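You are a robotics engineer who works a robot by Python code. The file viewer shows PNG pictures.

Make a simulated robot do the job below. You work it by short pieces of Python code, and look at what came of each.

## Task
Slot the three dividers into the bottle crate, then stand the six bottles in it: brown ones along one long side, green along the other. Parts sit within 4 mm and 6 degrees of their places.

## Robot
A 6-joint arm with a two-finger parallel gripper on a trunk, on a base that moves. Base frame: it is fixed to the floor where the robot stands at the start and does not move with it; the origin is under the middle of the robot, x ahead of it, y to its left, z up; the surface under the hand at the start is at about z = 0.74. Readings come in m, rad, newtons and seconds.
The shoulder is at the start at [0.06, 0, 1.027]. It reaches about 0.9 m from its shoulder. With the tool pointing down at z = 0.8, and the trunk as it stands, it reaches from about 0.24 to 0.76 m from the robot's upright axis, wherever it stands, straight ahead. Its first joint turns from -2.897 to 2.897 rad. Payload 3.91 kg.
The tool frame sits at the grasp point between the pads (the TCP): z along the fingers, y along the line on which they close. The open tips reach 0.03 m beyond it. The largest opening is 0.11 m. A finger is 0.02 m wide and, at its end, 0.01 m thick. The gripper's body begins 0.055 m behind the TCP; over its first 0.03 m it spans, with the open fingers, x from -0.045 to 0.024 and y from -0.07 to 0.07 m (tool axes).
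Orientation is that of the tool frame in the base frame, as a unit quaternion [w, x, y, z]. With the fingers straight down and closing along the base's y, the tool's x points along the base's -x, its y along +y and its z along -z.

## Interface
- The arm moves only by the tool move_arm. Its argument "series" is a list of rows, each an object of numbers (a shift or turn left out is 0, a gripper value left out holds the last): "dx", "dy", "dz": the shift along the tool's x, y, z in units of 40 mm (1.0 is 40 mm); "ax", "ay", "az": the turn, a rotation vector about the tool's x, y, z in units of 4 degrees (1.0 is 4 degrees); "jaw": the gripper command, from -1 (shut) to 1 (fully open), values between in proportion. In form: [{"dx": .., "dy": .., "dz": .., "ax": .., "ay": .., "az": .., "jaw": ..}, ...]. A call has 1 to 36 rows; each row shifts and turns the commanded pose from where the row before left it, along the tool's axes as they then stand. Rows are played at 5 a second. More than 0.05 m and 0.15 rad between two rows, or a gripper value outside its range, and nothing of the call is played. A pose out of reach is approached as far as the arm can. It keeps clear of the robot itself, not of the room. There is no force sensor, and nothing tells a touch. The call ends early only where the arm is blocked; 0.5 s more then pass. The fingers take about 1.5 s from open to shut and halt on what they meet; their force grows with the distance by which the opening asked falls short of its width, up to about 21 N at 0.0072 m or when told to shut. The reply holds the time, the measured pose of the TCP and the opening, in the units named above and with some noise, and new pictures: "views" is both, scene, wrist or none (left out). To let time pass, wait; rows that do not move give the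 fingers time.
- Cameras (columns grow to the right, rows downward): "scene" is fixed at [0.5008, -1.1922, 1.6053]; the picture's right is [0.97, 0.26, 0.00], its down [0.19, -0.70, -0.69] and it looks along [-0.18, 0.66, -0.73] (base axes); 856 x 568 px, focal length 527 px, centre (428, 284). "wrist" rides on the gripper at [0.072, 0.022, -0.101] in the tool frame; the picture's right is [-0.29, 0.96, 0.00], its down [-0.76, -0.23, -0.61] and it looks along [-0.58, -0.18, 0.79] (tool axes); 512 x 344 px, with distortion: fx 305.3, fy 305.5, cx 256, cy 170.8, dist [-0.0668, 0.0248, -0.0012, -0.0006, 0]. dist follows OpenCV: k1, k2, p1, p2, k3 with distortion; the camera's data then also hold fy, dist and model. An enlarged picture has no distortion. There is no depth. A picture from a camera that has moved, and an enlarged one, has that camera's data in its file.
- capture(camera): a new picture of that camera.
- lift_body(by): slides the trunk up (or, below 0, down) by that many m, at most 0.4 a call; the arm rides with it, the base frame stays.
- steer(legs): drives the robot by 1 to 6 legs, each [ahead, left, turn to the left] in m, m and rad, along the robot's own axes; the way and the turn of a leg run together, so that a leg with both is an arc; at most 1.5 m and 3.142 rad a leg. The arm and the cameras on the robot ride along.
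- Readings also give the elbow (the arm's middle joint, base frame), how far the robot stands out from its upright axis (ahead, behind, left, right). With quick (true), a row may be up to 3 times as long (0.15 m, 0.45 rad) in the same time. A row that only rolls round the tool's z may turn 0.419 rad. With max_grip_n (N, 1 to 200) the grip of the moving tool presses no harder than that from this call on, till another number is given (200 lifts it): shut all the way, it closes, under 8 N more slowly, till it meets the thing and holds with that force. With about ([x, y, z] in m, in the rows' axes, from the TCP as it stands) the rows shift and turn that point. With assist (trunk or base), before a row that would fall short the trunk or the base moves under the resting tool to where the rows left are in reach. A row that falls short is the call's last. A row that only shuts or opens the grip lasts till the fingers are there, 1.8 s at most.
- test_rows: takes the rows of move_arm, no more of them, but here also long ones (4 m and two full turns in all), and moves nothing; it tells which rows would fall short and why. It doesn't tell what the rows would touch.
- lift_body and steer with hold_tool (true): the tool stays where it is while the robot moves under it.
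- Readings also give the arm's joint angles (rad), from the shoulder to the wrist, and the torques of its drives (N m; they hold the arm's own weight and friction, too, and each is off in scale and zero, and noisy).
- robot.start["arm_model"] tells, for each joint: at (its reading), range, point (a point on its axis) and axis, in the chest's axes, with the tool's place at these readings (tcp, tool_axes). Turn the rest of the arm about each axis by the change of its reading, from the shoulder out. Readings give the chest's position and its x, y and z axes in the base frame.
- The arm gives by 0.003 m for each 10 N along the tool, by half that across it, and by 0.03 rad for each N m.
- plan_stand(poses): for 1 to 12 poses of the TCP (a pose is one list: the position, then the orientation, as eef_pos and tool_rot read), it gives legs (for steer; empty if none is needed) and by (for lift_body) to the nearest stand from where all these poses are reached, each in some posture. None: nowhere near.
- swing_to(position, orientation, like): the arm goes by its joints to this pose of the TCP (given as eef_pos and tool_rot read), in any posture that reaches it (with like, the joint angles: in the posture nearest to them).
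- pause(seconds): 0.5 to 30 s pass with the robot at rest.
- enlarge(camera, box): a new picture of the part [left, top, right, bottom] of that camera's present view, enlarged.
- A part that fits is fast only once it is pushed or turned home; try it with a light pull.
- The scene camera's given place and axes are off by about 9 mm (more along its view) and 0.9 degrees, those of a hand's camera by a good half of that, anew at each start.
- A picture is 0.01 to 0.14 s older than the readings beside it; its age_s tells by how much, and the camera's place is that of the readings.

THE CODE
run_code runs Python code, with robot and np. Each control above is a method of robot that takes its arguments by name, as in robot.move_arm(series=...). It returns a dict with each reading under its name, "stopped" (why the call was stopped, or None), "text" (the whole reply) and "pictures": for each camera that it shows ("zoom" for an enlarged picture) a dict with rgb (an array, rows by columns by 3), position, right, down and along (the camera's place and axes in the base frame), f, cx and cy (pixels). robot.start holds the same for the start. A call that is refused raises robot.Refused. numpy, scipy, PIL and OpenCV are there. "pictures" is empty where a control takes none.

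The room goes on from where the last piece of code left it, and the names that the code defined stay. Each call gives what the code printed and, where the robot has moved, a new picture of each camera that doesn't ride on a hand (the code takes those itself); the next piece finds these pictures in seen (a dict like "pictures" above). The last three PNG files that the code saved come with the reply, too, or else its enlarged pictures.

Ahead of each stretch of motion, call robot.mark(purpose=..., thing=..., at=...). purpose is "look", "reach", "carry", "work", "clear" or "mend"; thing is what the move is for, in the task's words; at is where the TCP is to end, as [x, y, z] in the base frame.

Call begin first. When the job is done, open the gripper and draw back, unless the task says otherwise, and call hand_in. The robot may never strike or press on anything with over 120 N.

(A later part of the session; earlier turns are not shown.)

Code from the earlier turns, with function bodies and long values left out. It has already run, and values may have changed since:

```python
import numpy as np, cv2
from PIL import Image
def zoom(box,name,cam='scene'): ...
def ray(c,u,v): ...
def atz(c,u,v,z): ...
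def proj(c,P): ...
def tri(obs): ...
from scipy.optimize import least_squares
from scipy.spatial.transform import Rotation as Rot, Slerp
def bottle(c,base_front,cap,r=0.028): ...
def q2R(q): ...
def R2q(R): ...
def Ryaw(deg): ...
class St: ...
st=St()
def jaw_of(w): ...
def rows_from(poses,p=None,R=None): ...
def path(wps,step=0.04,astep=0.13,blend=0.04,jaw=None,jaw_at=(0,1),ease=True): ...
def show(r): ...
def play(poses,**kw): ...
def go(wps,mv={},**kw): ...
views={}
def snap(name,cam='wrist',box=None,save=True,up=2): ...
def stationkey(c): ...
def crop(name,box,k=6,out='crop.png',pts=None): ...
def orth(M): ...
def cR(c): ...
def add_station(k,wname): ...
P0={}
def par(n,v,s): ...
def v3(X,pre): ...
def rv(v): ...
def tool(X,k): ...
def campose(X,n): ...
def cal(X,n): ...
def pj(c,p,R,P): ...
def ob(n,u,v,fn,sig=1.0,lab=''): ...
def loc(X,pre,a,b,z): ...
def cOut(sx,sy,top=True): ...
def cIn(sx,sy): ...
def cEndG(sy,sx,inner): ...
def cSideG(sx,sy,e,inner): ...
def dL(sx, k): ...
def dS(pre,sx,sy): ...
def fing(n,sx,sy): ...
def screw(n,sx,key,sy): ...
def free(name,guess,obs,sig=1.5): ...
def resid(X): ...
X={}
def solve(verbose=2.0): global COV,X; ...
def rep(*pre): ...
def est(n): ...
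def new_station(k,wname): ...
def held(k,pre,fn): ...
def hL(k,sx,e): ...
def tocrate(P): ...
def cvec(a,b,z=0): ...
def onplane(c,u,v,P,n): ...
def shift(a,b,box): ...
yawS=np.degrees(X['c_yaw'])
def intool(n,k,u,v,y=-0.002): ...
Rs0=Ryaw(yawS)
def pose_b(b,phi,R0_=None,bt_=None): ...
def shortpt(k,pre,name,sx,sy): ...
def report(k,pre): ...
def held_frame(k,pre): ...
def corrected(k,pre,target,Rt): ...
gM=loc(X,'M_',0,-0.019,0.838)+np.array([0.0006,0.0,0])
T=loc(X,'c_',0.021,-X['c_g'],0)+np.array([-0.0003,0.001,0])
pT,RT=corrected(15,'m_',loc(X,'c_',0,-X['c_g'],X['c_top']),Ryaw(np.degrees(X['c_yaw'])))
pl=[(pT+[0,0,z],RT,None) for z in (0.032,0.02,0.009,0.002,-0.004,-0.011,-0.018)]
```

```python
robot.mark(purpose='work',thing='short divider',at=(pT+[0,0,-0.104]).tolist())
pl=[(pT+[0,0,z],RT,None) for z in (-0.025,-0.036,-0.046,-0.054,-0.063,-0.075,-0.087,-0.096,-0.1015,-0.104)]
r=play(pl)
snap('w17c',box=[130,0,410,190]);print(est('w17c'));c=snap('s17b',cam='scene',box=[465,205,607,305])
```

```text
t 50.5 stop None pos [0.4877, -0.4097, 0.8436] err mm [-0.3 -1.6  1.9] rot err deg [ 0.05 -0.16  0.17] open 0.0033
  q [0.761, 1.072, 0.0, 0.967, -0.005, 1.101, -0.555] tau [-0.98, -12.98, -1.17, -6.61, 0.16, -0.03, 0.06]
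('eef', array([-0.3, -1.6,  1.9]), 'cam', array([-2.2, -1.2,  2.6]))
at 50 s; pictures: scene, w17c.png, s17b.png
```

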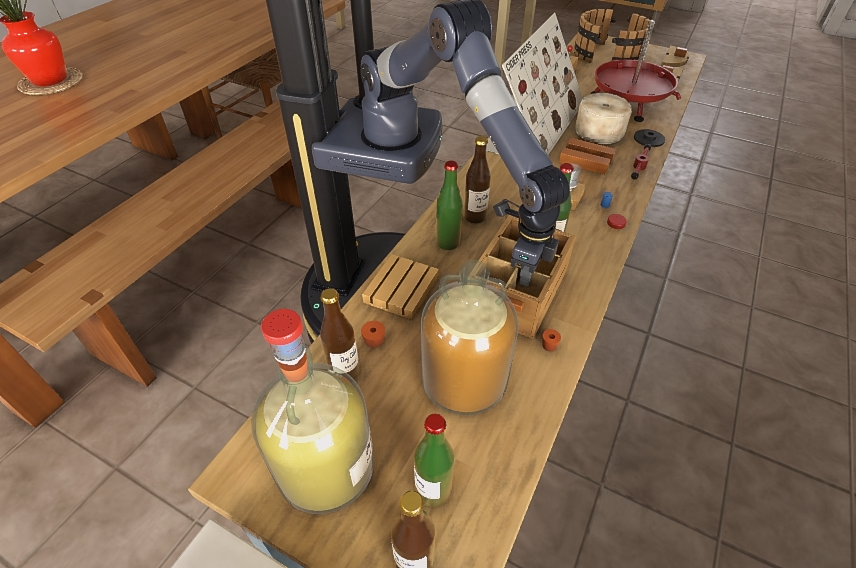

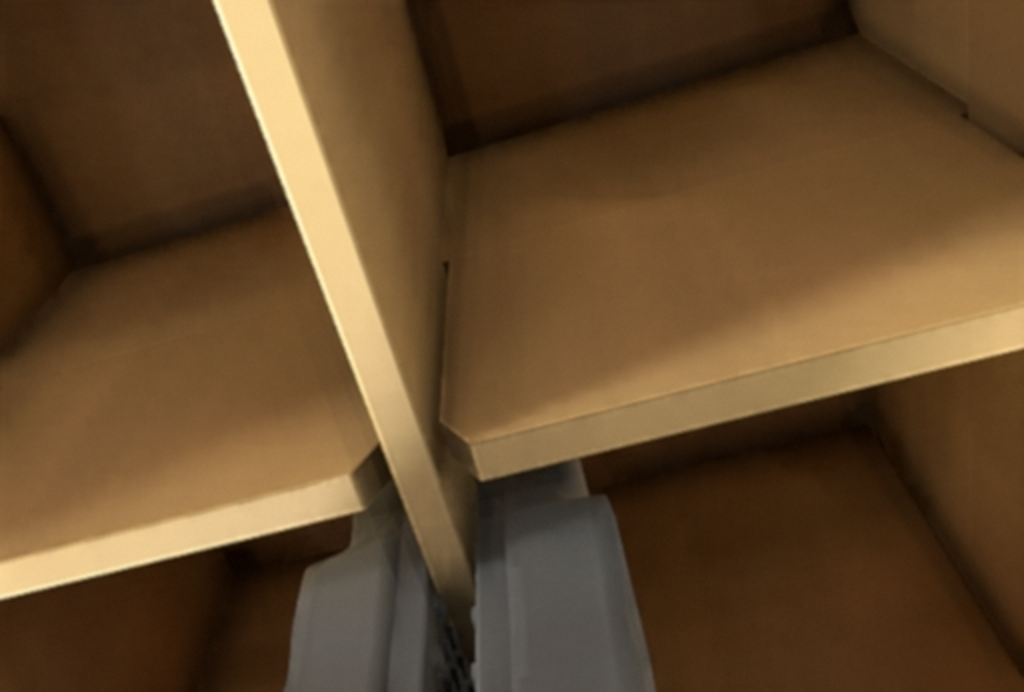

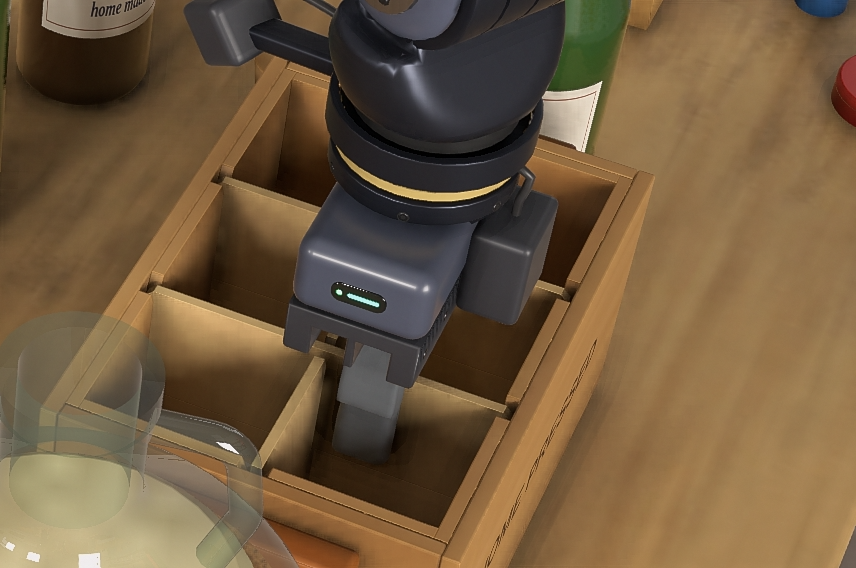

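```python
zcap=X['G1_z']; print('cap z',zcap,v3(X,'G1_'))
Bp={}
for nm,n,u,v in [('G1','zb',208,158),('B1','zb',333,56),('G2','zb',680,168),('B2','zn',320,68),('G3','zm',457,72),('B3','zm',378,343)]:
    Bp[nm]=atz(cal(X,n),u,v,zcap); print(nm,Bp[nm])
snap('s17g',cam='scene',box=[380,130,520,255])
def circle(c,ctr,r,z,n=72):
    a=np.linspace(0,2*np.pi,n); return proj(c,np.stack([ctr[0]+r*np.cos(a),ctr[1]+r*np.sin(a),np.full(n,z)],1))
def overlay(n,curves,out,k=2,box=None):
    im=Image.fromarray(views[n]['rgb']); box=box or (0,0,im.width,im.height); im=im.crop(box); a=np.array(im.resize((im.width*k,im.height*k),Image.BICUBIC))
    for cv in curves: cv2.polylines(a,[np.round(((cv-np.array(box[:2]))*k-0.5)*16).astype(np.int32)],False,(0,255,255),1,cv2.LINE_AA,4)
    Image.fromarray(a).save(out)
c=cal(X,'zb')
# profile of G1 and B1 from silhouettes
def prof(c,ctr,rows):
    o=c['position']; d=ctr[:2]-o[:2]; d/=np.linalg.norm(d); n=np.r_[d,0]
    for v,ul,ur in rows:
        a=onplane(c,ul,v,ctr,n);b=onplane(c,ur,v,ctr,n); print(v,'z',round((a[2]+b[2])/2,4),'dia',round(np.linalg.norm((a-b)[:2]),4),'ctr off',np.round(((a+b)/2-ctr)[:2]*1000,1))
overlay('zb',[circle(c,Bp[b],r,z) for b in ('G1','B1','G2') for r,z in ((0.0115,zcap),(0.0158,zcap-0.007),(0.0135,0.93),(0.029,0.875),(0.029,X['tz']+0.003))],'ov.png',k=2,box=(120,20,760,530))
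```

```text
cap z 0.9654673613480897 [ 0.2836 -0.2524  0.9655]
G1 [ 0.2834 -0.2523  0.9655]
B1 [ 0.3266 -0.135   0.9655]
G2 [ 0.524  -0.1931  0.9655]
B2 [ 0.1819 -0.6762  0.9655]
G3 [ 0.4091 -0.8535  0.9655]
B3 [ 0.4097 -0.9644  0.9655]
at 50 s; pictures: s17g.png, ov.png
```

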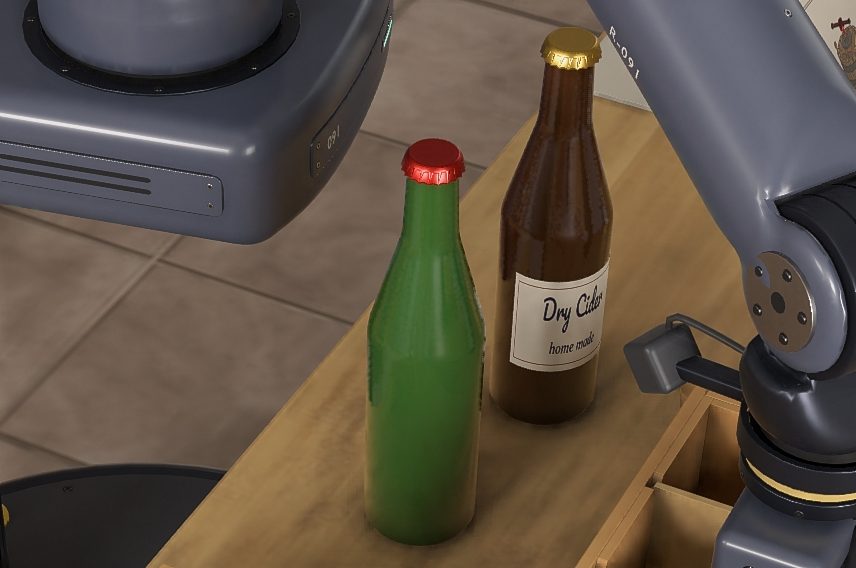

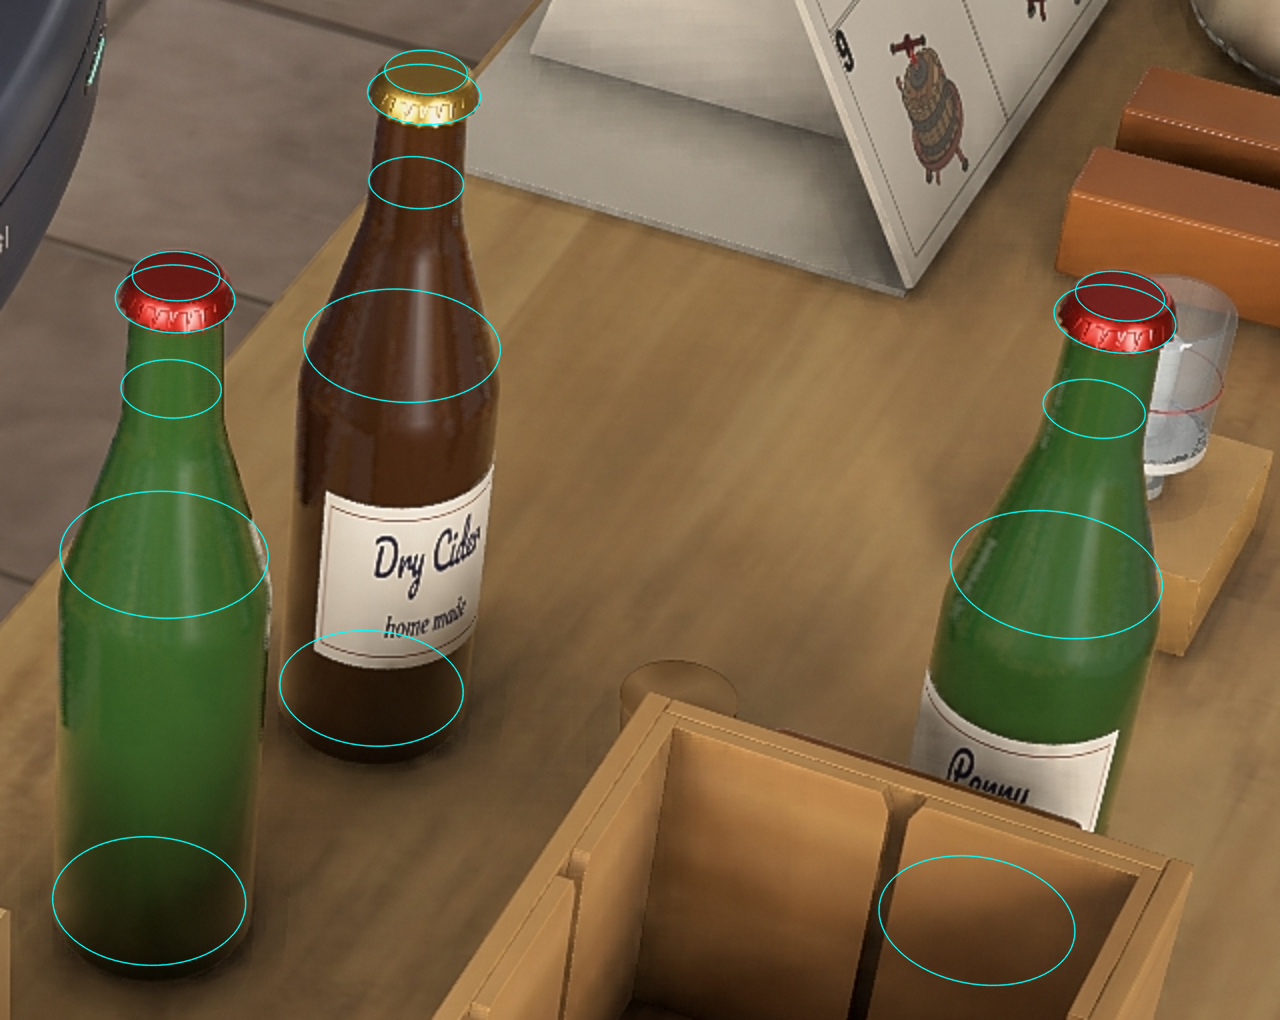

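```python
from scipy.ndimage import map_coordinates, gaussian_filter
def sil(c,base,axis,h,r,side):
    """silhouette point of a cylinder at height h"""
    P=base+axis*h; w=P-c['position']; w=w-axis*(w@axis); D=np.linalg.norm(w); w/=D; t=np.cross(w,axis)
    return P+r*(side*t*np.sqrt(1-(r/D)**2)-w*r/D)
def edge_r(n,base,hs,r0=0.03,rng=0.005,axis=np.array([0,0,1.]),sg=0.8):
    c=cal(X,n); img=gaussian_filter(c['rgb'].astype(float),(sg,sg,0)); out=[]
    rs=np.arange(r0-rng,r0+rng,0.0001)
    for h in hs:
        row=[h]
        for side in (-1,1):
            g=0
            for dh in np.linspace(-0.003,0.003,7):
                uv=proj(c,np.array([sil(c,base,axis,h+dh,r,side) for r in rs]))-0.5
                g=g+np.stack([map_coordinates(img[:,:,k],[uv[:,1],uv[:,0]],order=3,mode='nearest') for k in range(3)],1)
            d=np.linalg.norm(np.gradient(g/7,axis=0),axis=1); i=d.argmax(); row+=[rs[i]*1000,d[i]]
        out.append(row)
    return np.array(out)
np.set_printoptions(precision=4,suppress=True,linewidth=160)
for n,b in (('s17g','G1'),('s17g','B1'),('zr','G1'),('zm','G3'),('zn','B2'),('zb','G2')):
    e=edge_r(n,np.r_[Bp[b][:2],0],np.arange(0.75,0.87,0.015)); print(n,b); print(np.round(e,3).T)
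print(np.round(edge_r('s17g',np.r_[Bp['G1'][:2],0],np.arange(0.905,0.96,0.007),0.015,0.006),3).T)
```

```text
s17g G1
[[ 0.75   0.765  0.78   0.795  0.81   0.825  0.84   0.855]
 [29.    27.4   27.6   27.4   26.6   27.8   28.2   29.1  ]
 [ 1.496  2.171  1.615  2.198  2.336  6.811  6.285  7.254]
 [30.9   31.    30.9   30.    31.    30.9   30.8   30.5  ]
 [ 2.937  3.758  3.375  1.753  1.222  6.964  9.189  4.737]]
s17g B1
[[ 0.75   0.765  0.78   0.795  0.81   0.825  0.84   0.855]
 [33.2   33.6   34.2   28.6   28.6   28.6   29.    29.5  ]
 [ 8.612  3.839  7.246  3.038  3.656  5.828  6.886  8.16 ]
 [30.4   29.3   26.5   30.7   28.8   30.7   30.    30.   ]
 [ 1.3    2.206  4.537  4.671  8.611  7.641  5.978  6.892]]
zr G1
[[ 0.75   0.765  0.78   0.795  0.81   0.825  0.84   0.855]
 [28.9   29.1   27.8   27.6   26.5   27.8   28.    28.3  ]
 [ 1.936  2.916  1.612  2.253  2.787  7.898  7.833  7.936]
 [30.9   30.9   29.7   30.1   31.    30.8   30.2   29.4  ]
 [ 3.922  3.545  1.919  1.873  2.339  6.426  6.431  6.527]]
zm G3
[[ 0.75   0.765  0.78   0.795  0.81   0.825  0.84   0.855]
 [27.2   29.2   29.8   29.7   29.8   29.8   27.6   28.9  ]
 [11.472 25.078 20.874 29.397 22.855 22.68   4.29   4.517]
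 [30.4   30.6   30.6   30.6   30.5   25.    28.5   30.   ]
 [ 4.032  4.543  3.427  3.094  2.213  1.986  3.521  6.046]]
zn B2
[[ 0.75   0.765  0.78   0.795  0.81   0.825  0.84   0.855]
 [25.    33.1   28.7   27.3   30.1   29.8   29.4   29.8  ]
 [ 3.728  2.795  3.086  3.742  2.692  2.673  3.861  4.593]
 [29.5   28.1   30.    30.    29.9   27.1   29.7   29.3  ]
 [ 2.304  5.338 11.001 15.884 13.665  9.899  7.449  9.617]]
zb G2
[[ 0.75   0.765  0.78   0.795  0.81   0.825  0.84   0.855]
 [31.6   31.6   31.7   31.2   29.1   29.2   28.8   28.9  ]
 [ 8.346 10.884  8.124  0.585  1.919  4.986  5.396  7.16 ]
 [25.    27.1   30.1   26.9   26.9   26.9   30.3   30.2  ]
 [ 0.346  0.56   0.737 23.34  23.947 16.502  3.841  4.959]]
[[ 0.905  0.912  0.919  0.926  0.933  0.94   0.947  0.954]
 [17.3   15.2   13.5   12.9   12.6   12.3   12.1   12.9  ]
 [ 3.744  4.476  5.869  9.201  8.922  9.471  9.111  3.915]
 [19.1   17.3   15.1   14.3   13.9   13.7   13.3   11.1  ]
 [ 5.346  5.621  8.134  9.95  11.412  8.329  7.054  4.416]]
at 50 s; pictures: none, as the robot has not moved
```

```python
p=st.p.copy()
robot.mark(purpose='clear',thing='short divider',at=(p+[0,0,0.06]).tolist())
r=play([(p,st.R,jaw_of(0.024))])
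g=Bp['G2'].copy()+[0.0005,0.001,0]; g[2]=0.955
robot.mark(purpose='reach',thing='green bottle',at=g.tolist())
pl=path([(p+[0,0,0.09],None),([0.512,-0.30,1.02],Rs0),(g+[0,0,0.065],None),(g+[0,0,0.05],None)],step=0.035,blend=0.04,jaw=jaw_of(0.052),jaw_at=(0.25,0.8))
r=play(pl)
snap('w18');print(est('w18'));snap('w18c',box=[170,20,350,141]);c=snap('s18b',cam='scene',box=[465,205,607,305])
```

```text
t 51.2 stop None pos [0.4886, -0.4086, 0.8399] err mm [ 0.6 -0.5 -1.8] rot err deg [ 0.05 -0.16  0.17] open 0.0243
  q [0.761, 1.075, 0.0, 0.969, -0.005, 1.096, -0.553] tau [-0.04, -15.65, -1.13, -8.61, 0.06, 0.04, 0.04]
t 55.0 stop None pos [0.5255, -0.1941, 1.0051] err mm [ 1.  -2.   0.1] rot err deg [0.13 0.1  0.07] open 0.0517
  q [0.396, 0.637, 0.0, 1.232, 0.0, 1.276, -0.185] tau [0.35, -11.52, -1.1, -8.76, 0.1, -0.13, 0.0]
('eef', array([ 1. , -2. ,  0.1]), 'cam', array([ 0.4, -3.4,  0.1]))
at 55 s; pictures: scene, w18.png, w18c.png, s18b.png
```

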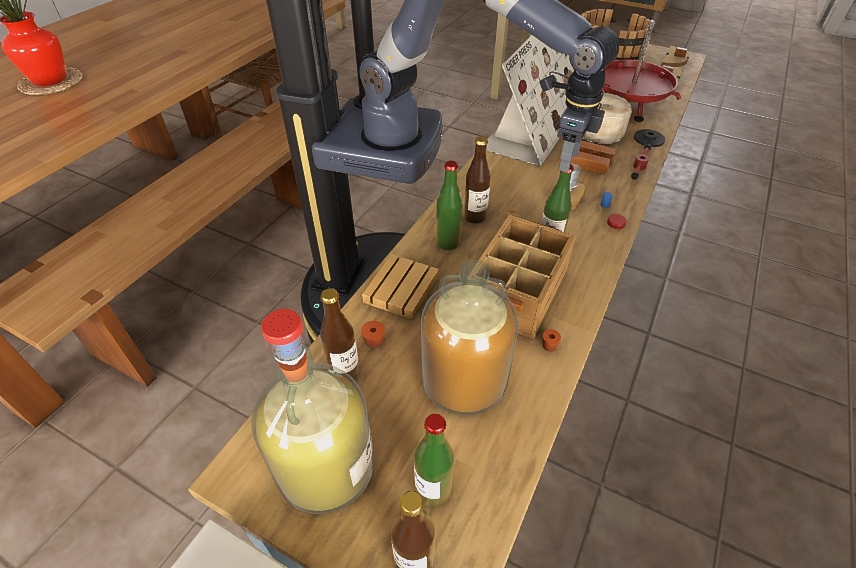

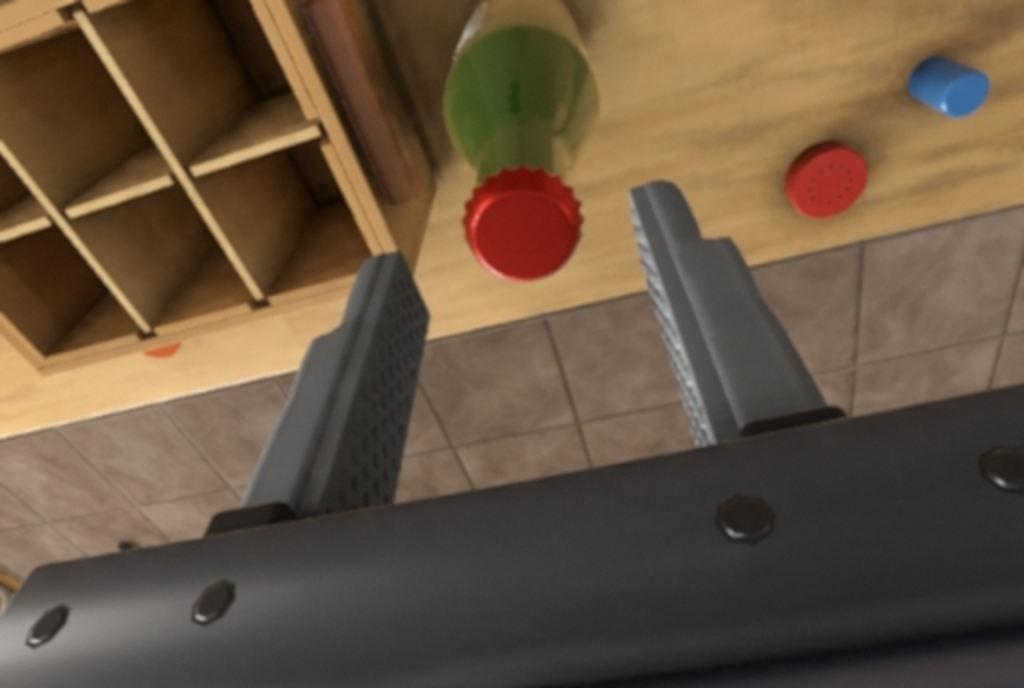

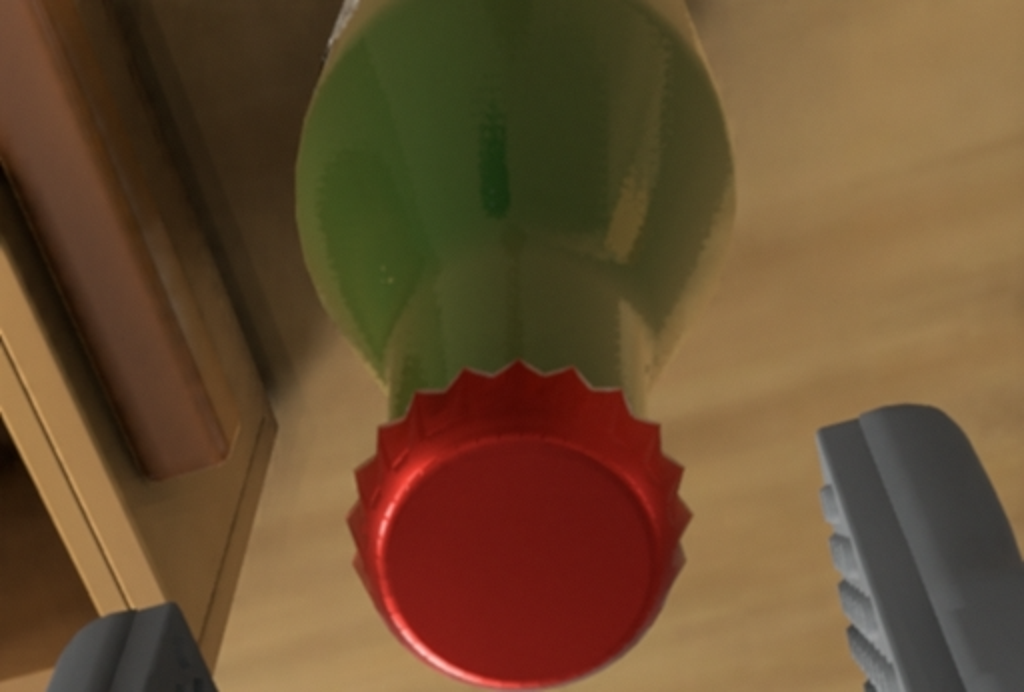

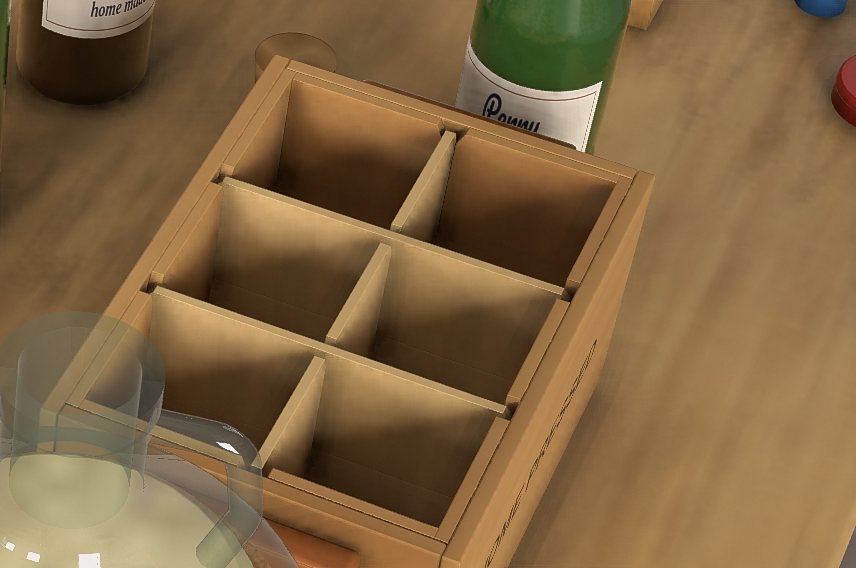

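```python
def quick_station(k,w):
    new_station(k,w)
    for kk in P0: X.setdefault(kk,P0[kk])
quick_station(18,'w18')
def cap_in_tool(n,k,uv_lrtb,z=None):
    l,r_,t,b=uv_lrtb; c=cal(X,n); p,R=tool(X,k)
    u,v=(l+r_)/4,(t+b)/4
    P=atz(c,u,v,zcap if z is None else z)
    # refine centre for perspective
    for _ in range(3):
        cc=circle(c,P,0.0112,P[2]); m=(cc.max(0)+cc.min(0))/2; pc=proj(c,P)[0]; P=atz(c,*(np.array([u,v])+pc-m),P[2])
    cc=circle(c,P,0.0112,P[2]); print('size ratio',(r_-l)/2/np.ptp(cc[:,0]),(b-t)/2/np.ptp(cc[:,1]))
    return P,P-p
P,d=cap_in_tool('w18c',18,(384,652,441,682)); print(P,Bp['G2'],d*1000)
assert np.linalg.norm(d[:2])<0.006
g=st.p+np.r_[d[:2],0]; g[2]=0.9555
pl=path([(g,None)],step=0.02)
pl+=[(g,st.R,None),(g,st.R,-1.0)]
r=play(pl)
snap('w19');print(est('w19'));snap('s19b',cam='scene',box=[490,130,660,243])
```

```text
size ratio 1.0503388665604543 1.0528519214969398
[ 0.5252 -0.1947  0.9655] [ 0.524  -0.1931  0.9655] [  0.0727   0.0755 -39.6368]
t 56.9 stop None pos [0.5245, -0.195, 0.9548] err mm [-0.  -3.  -0.7] rot err deg [ 0.34 -0.04  0.07] open 0.0268
  q [0.4, 0.693, 0.0, 1.306, 0.005, 1.143, -0.19] tau [0.02, -12.19, -1.15, -9.21, 0.02, 0.04, 0.05]
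('eef', array([-0. , -3. , -0.7]), 'cam', array([-0.7, -2.6, -1.1]))
at 57 s; pictures: scene, w19.png, s19b.png
```

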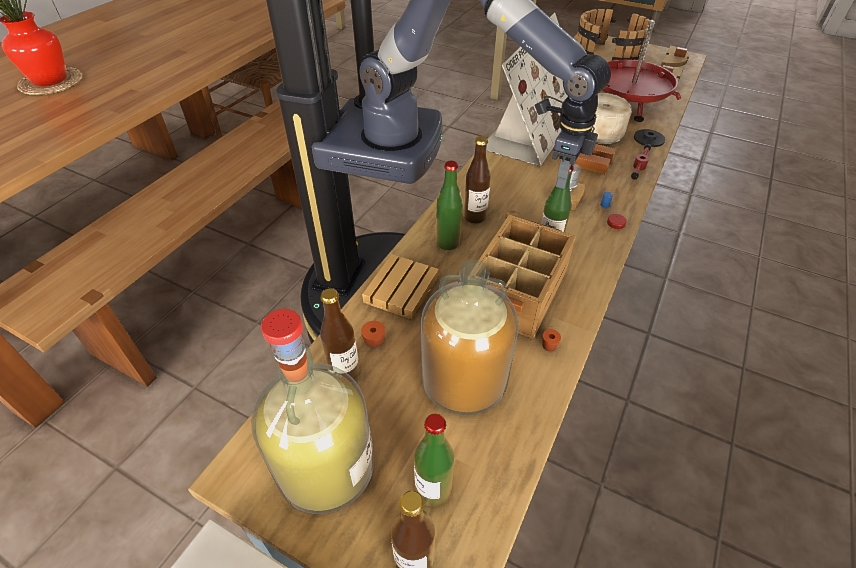

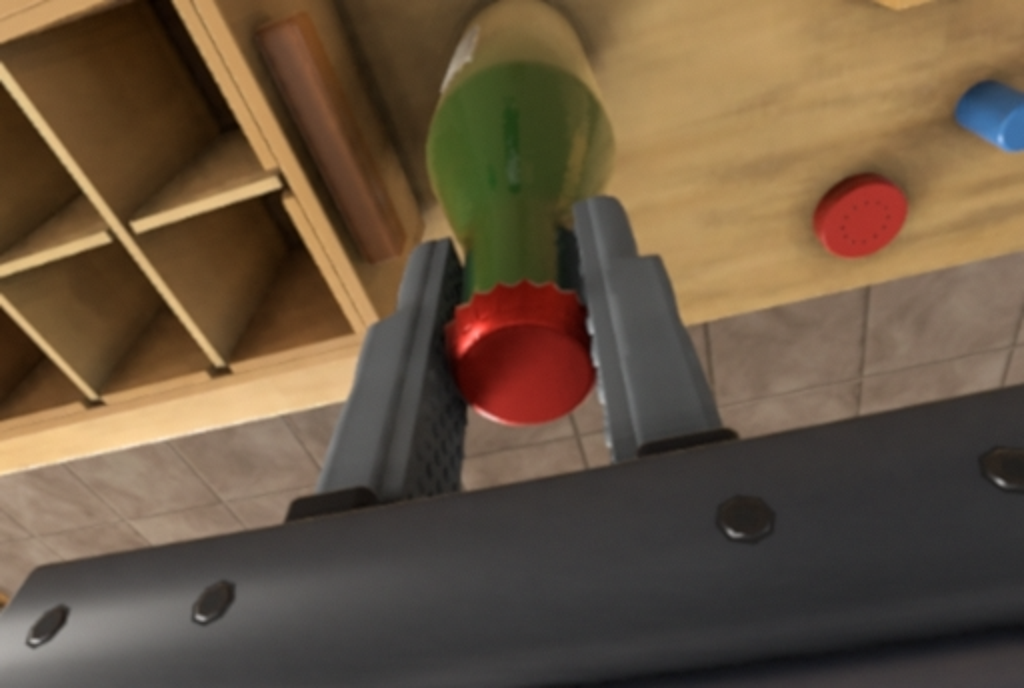

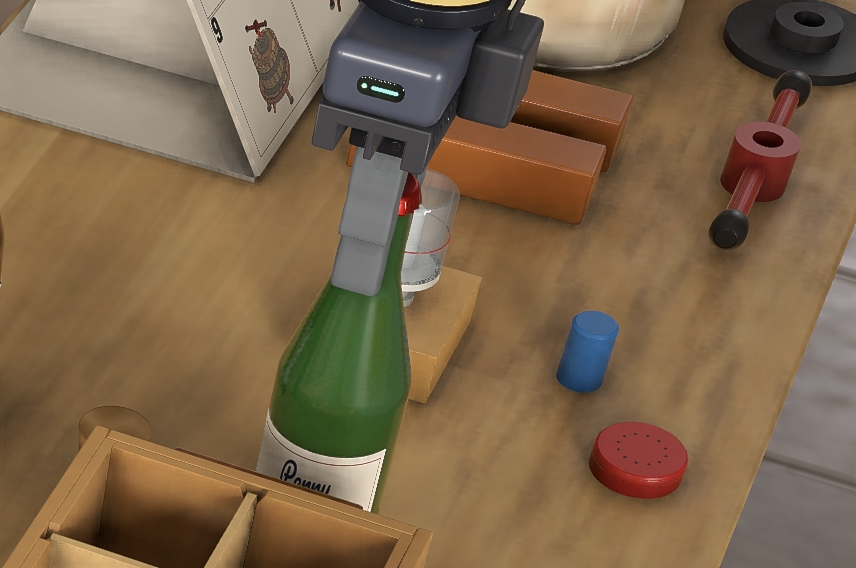

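```python
BOX=[150,0,370,220]
snap('w19c',box=BOX,save=False)
quick_station(19,'w19')
st.p=st.p+np.array([0.0002,-0.0018,-0.0007])   # re-base the commanded pose on the readings
def cell(i,j,z=0): return loc(X,'c_',i*0.034,j*0.0681,z)
T=cell(1,1)
robot.mark(purpose='carry',thing='green bottle',at=[T[0],T[1],0.965])
p=st.p.copy()
pl=path([(np.r_[p[:2],1.108],None),(T+[0,0,1.108],None),(T+[0,0,1.088],None)],step=0.026,blend=0.03)
r=play(pl)
snap('w20',save=False);print(est('w20'));snap('w20c',box=BOX);snap('s20b',cam='scene',box=[470,130,690,276]);snap('w20d',box=[40,0,400,200])
```

```text
t 60.7 stop None pos [0.5217, -0.3138, 1.0882] err mm [ 0.4 -0.7  0.2] rot err deg [-0.23  0.02 -0.16] open 0.0269
  q [0.599, 0.728, 0.0, 0.829, -0.002, 1.583, -0.386] tau [-0.07, -15.91, -1.14, -12.31, 0.11, 0.0, 0.05]
('eef', array([ 0.4, -0.7,  0.2]), 'cam', array([-2.2, -0.2,  0.7]))
at 61 s; pictures: scene, w20c.png, s20b.png, w20d.png
```

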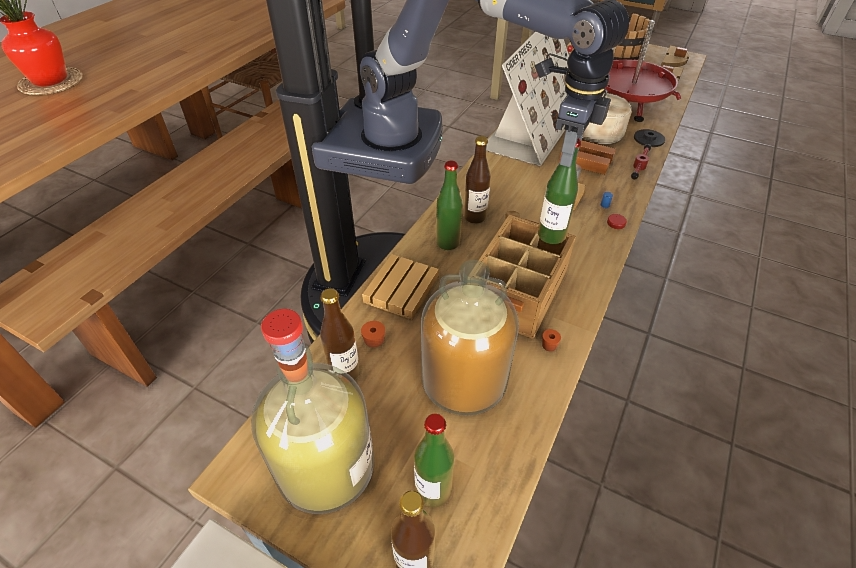

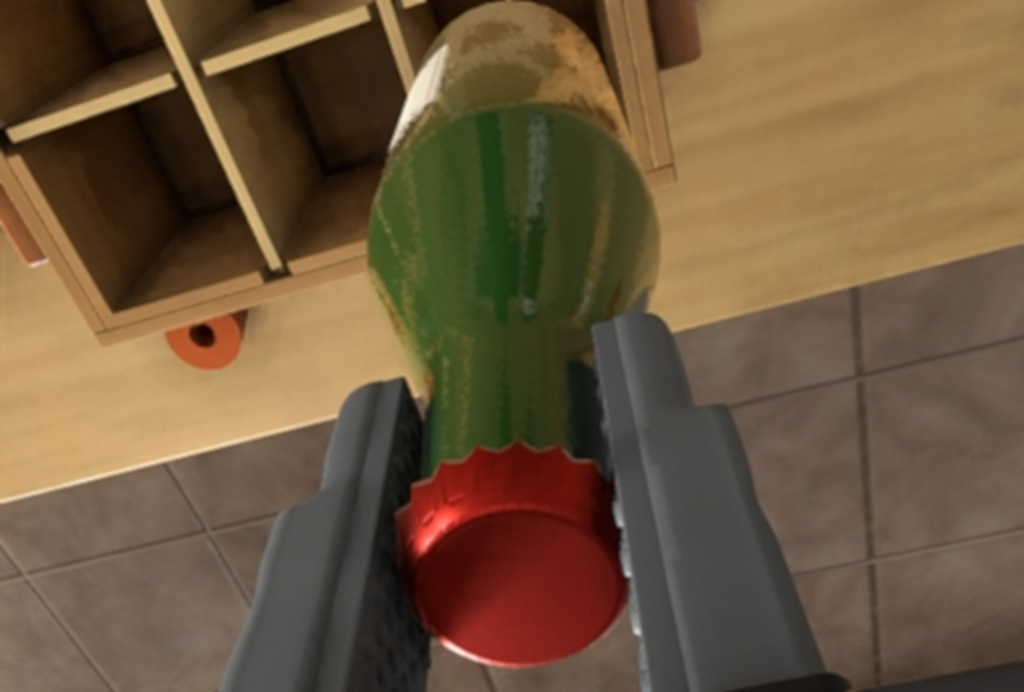

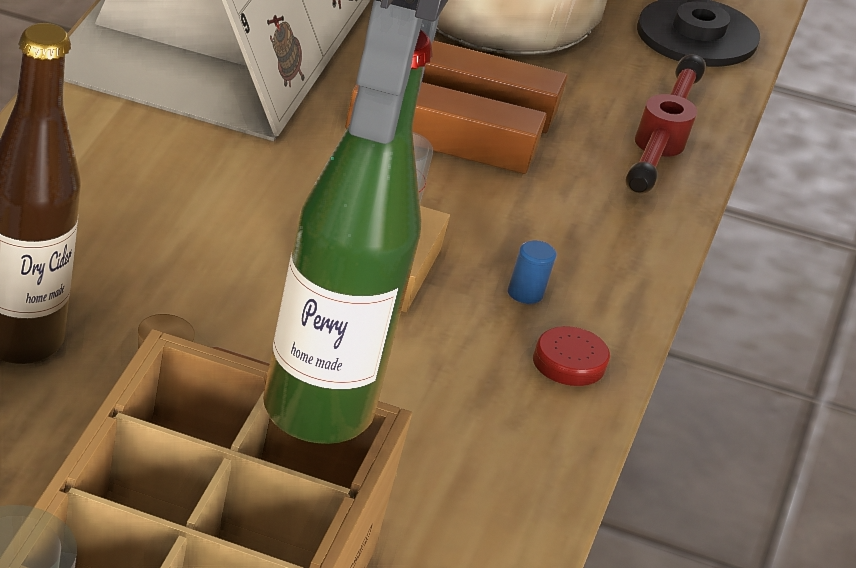

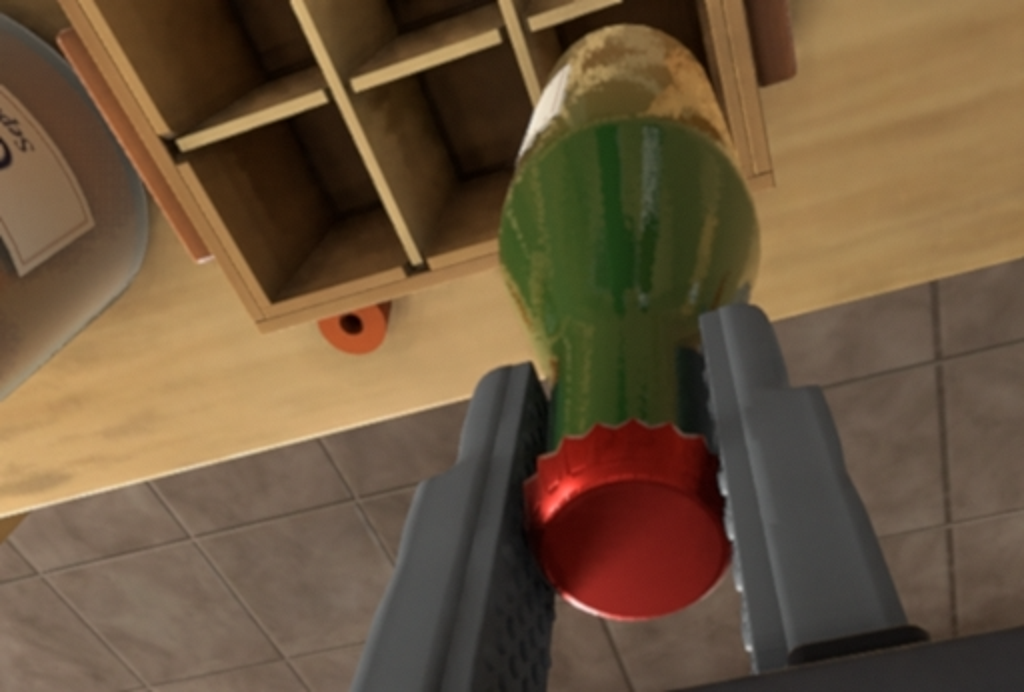

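```python
quick_station(20,'w20')
def refine_station(k,obs):
    """pose of the tool at station k from crate points, everything else held"""
    keys=[f'st{k}_{a}' for a in ('x','y','z','rx','ry','rz')]
    def f(x):
        Y=dict(X); Y.update(zip(keys,x)); out=[]
        for n,u,v,fn in obs:
            kk=2 if views[n]['cam']=='wrist' else 1
            out+=list(pj(views[n],*campose(Y,n),fn(Y))-np.array([u,v])/kk)
        return np.r_[np.array(out)/0.8,x/np.array([.0009]*3+[.0015]*3)]
    r=least_squares(f,np.zeros(6),x_scale=1e-3,loss='soft_l1',f_scale=2); X.update(zip(keys,r.x)); print('station',k,np.round(r.x*1000,1),'res',np.round(r.fun[:-6]*0.8,1))
refine_station(20,[('w20c',677,179,cOut(1,1)),('w20c',103,345,cOut(1,-1)),('w20c',114,312,cIn(1,-1)),('w20c',264,284,cSideG(1,-1,-1,0)),('w20c',291,275,cSideG(1,-1,1,0)),('w20d',262,333,cOut(1,-1)),('w20d',272,303,cIn(1,-1)),('w20d',775,184,cOut(1,1)),('w20d',177,166,cEndG(-1,1,0)),('w20d',160,139,cEndG(-1,-1,0))])
HB=0.2245; RB=0.0299
PROF=[(0,0.0265),(0.001,0.0285),(0.004,RB),(0.122,RB)]
def ringpts(b,ax,h,r,n=120):
    e1=np.cross(ax,[0,1,0.]);e1/=np.linalg.norm(e1);e2=np.cross(ax,e1);a=np.linspace(0,2*np.pi,n)
    return b+ax*h+r*(np.outer(np.cos(a),e1)+np.outer(np.sin(a),e2))
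def hull(c,b,ax):
    uv=proj(c,np.vstack([ringpts(b,ax,h,r) for h,r in PROF])).astype(np.float32); h=cv2.convexHull(uv)[:,0]; return np.vstack([h,h[:1]]).astype(float)
def hdist(H,p):
    a=H[:-1];d=H[1:]-a;t=np.clip(((p-a)*d).sum(1)/np.maximum((d*d).sum(1),1e-12),0,1);e=p-a-d*t[:,None];i=np.argmin((e*e).sum(1))
    return (d[i,1]*e[i,0]-d[i,0]*e[i,1])/np.linalg.norm(d[i])
def fit_bottle(k,pts,top_tool=np.array([0,0,-0.0108]),sig_top=(0.001,0.0004,0.0012)):
    p,R=tool(X,k); cams={n:cal(X,n) for n in pts}
    def geo(x):
        top=p+R@(top_tool+x[:3]); ax=np.array([x[3],x[4],1]); ax/=np.linalg.norm(ax); return top-ax*HB,ax
    def f(x):
        b,ax=geo(x); out=[]
        for n,P in pts.items():
            H=hull(cams[n],b,ax); kk=2 if views[n]['cam']=='wrist' else 1
            out+=[hdist(H,np.array(q)/kk) for q in P]
        return np.r_[out,x[:3]/np.array(sig_top),x[3:]/0.03]
    r=least_squares(f,np.zeros(5),x_scale=1e-3,diff_step=None,jac=lambda x:np.stack([(f(x+np.eye(5)[i]*2e-4)-f(x-np.eye(5)[i]*2e-4))/4e-4 for i in range(5)],1),loss='soft_l1',f_scale=1.5)
    b,ax=geo(r.x); print('res',np.round(r.fun[:-5],1)); print('top off',np.round(r.x[:3]*1000,1),'foot (crate mm)',np.round(tocrate(b),1),'lean deg',np.round(np.degrees(ax[:2]),2))
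    return b,ax
b,ax=fit_bottle(20,{'w20c':[(506,1),(460,14),(555,10),(590,42),(610,85),(368,245),(660,250)],'w20d':[(625,24),(570,48),(685,47),(712,85),(499,232),(760,240)],'s20b':[(318,443),(285,435),(266,412),(355,437),(374,418),(274,345),(290,258),(403,295),(383,378)]})
def cellsq(c,i,j,z=None):
    z=X['c_top']-0.0028 if z is None else z
    return proj(c,np.array([loc(X,'c_',i*0.034+a*0.032,j*0.0681+b_*0.032,z) for a,b_ in((-1,-1),(1,-1),(1,1),(-1,1),(-1,-1))]))
c=cal(X,'w20c');overlay('w20c',[hull(c,b,ax),cellsq(c,1,1),cellsq(c,1,0),cellsq(c,1,-1)],'ov1.png',k=3,box=(0,0,380,200))
c=cal(X,'s20b');overlay('s20b',[hull(c,b,ax),cellsq(c,1,1),cellsq(c,1,0)],'ov2.png',k=3,box=(190,200,460,520))
c=cal(X,'w19c');overlay('w19c',[hull(c,np.r_[P[:2],zcap-HB],np.array([0,0,1.]))],'ov3.png',k=3,box=(130,0,380,200))
```

```text
station 20 [-0.2 -0.9 -0.  -0.6  0.  -1. ] res [-0.8  0.7 -0.   1.  -0.3  0.4  0.4 -1.1  1.2 -0.8  0.2  0.7 -0.1  0.4 -0.6  0.8  0.2 -0.3 -0.4 -2.1]
res [-0.8  0.5 -0.1 -0.3 -0.2 -0.2  0.6 -0.1 -0.3 -0.1  1.1 -0.1  0.3 -0.1  2.3  0.2 -0.3  0.4 -0.8  0.2 -1.2 -0.6]
top off [0.3 0.2 2.8] foot (crate mm) [34.7 65.2 19.1] lean deg [-0.37  0.49]
at 61 s; pictures: ov1.png, ov2.png, ov3.png
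```

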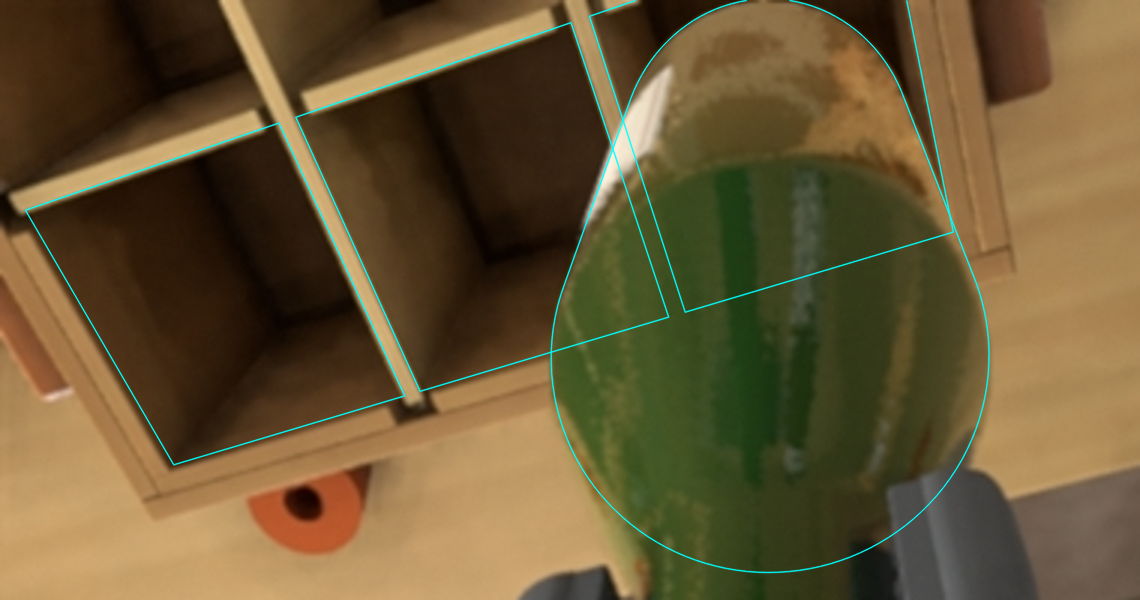

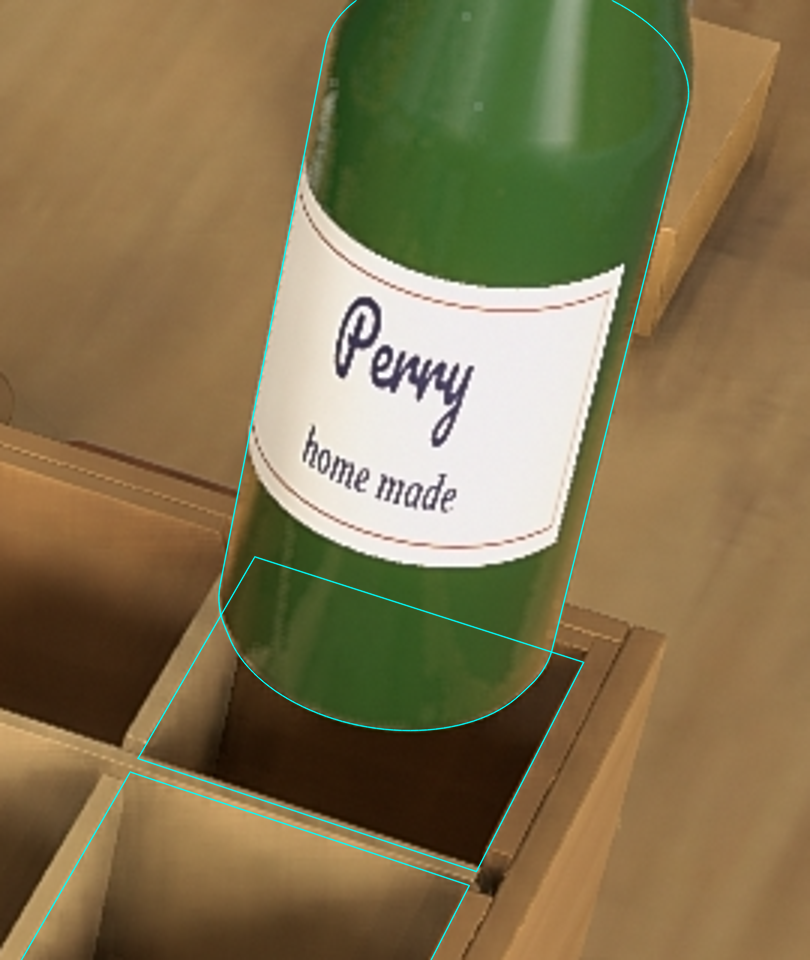

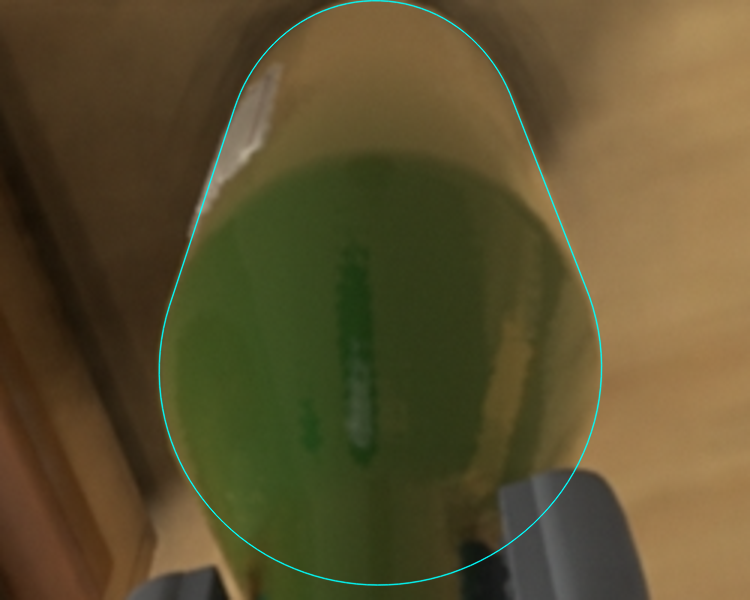

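```python
d=cell(1,1)-b; d[2]=0
pR=st.p+d*0.92+[0,0,X['c_top']-b[2]]   # foot at rim height
pl=[(pR+[0,0,z],st.R,None) for z in (0.015,0.008,0.003,-0.002,-0.007,-0.013)]
r=play(pl)
print(est(snap('w21c',box=BOX) and 'w21c'));snap('s21b',cam='scene',box=[470,130,690,276])
```

```text
t 62.4 stop None pos [0.5212, -0.3114, 1.0546] err mm [-0.  -1.1 -1.3] rot err deg [-0.23  0.02 -0.16] open 0.0269
  q [0.593, 0.737, 0.0, 0.911, -0.002, 1.492, -0.38] tau [0.07, -15.46, -1.16, -12.54, 0.09, 0.01, 0.04]
('eef', array([-0. , -1.1, -1.3]), 'cam', array([-0.8, -0.9, -0.8]))
at 62 s; pictures: scene, w21c.png, s21b.png
```

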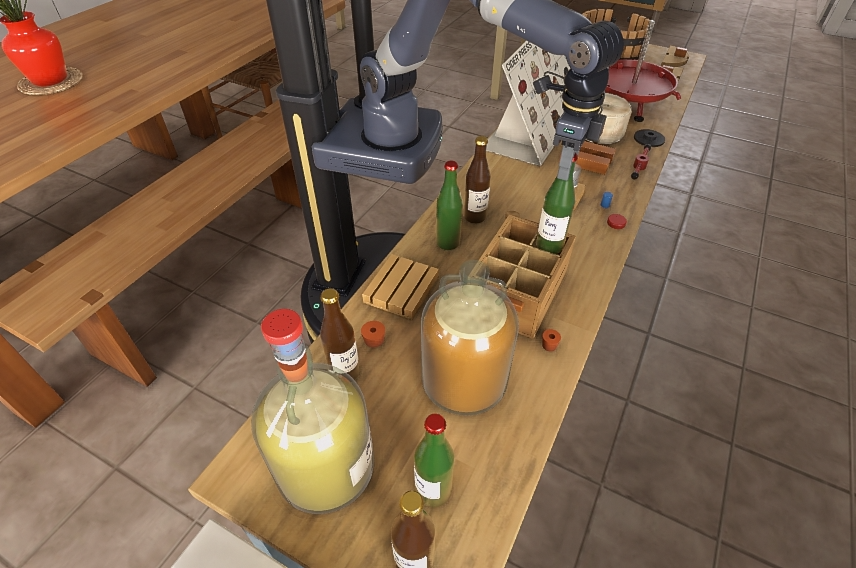

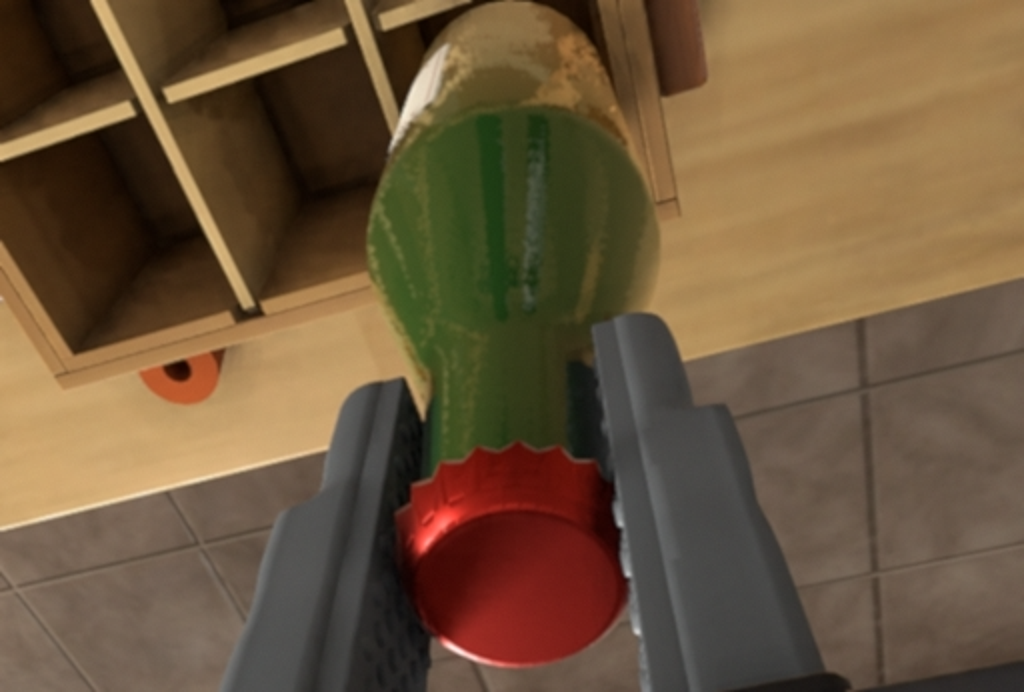

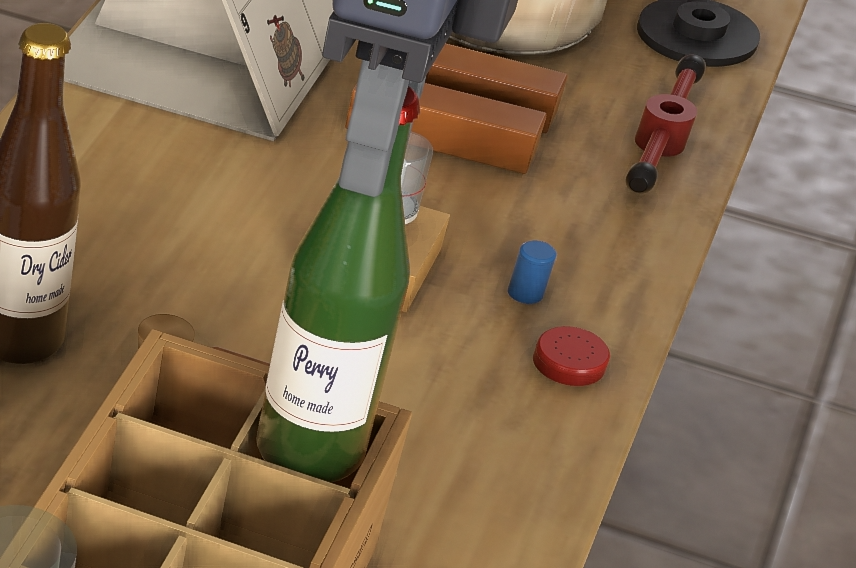

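```python
pF=st.p.copy(); pF[2]=0.963
pl=path([(pF+[0,0,0.007],None)],step=0.018)+[(pF+[0,0,0.003],st.R,None),(pF,st.R,None)]
r=play(pl)
snap('w22c',box=BOX);print(est('w22c'));snap('s22b',cam='scene',box=[470,130,690,276])
```

```text
t 64.4 stop None pos [0.5217, -0.3108, 0.9654] err mm [ 0.5 -0.5  2.4] rot err deg [-0.24 -0.09 -0.16] open 0.0268
  q [0.592, 0.808, 0.0, 1.066, -0.002, 1.264, -0.379] tau [-0.15, -13.57, -1.12, -8.26, 0.26, -0.06, 0.0]
('eef', array([ 0.5, -0.5,  2.4]), 'cam', array([-0.8,  0.1,  2.2]))
at 64 s; pictures: scene, w22c.png, s22b.png
```

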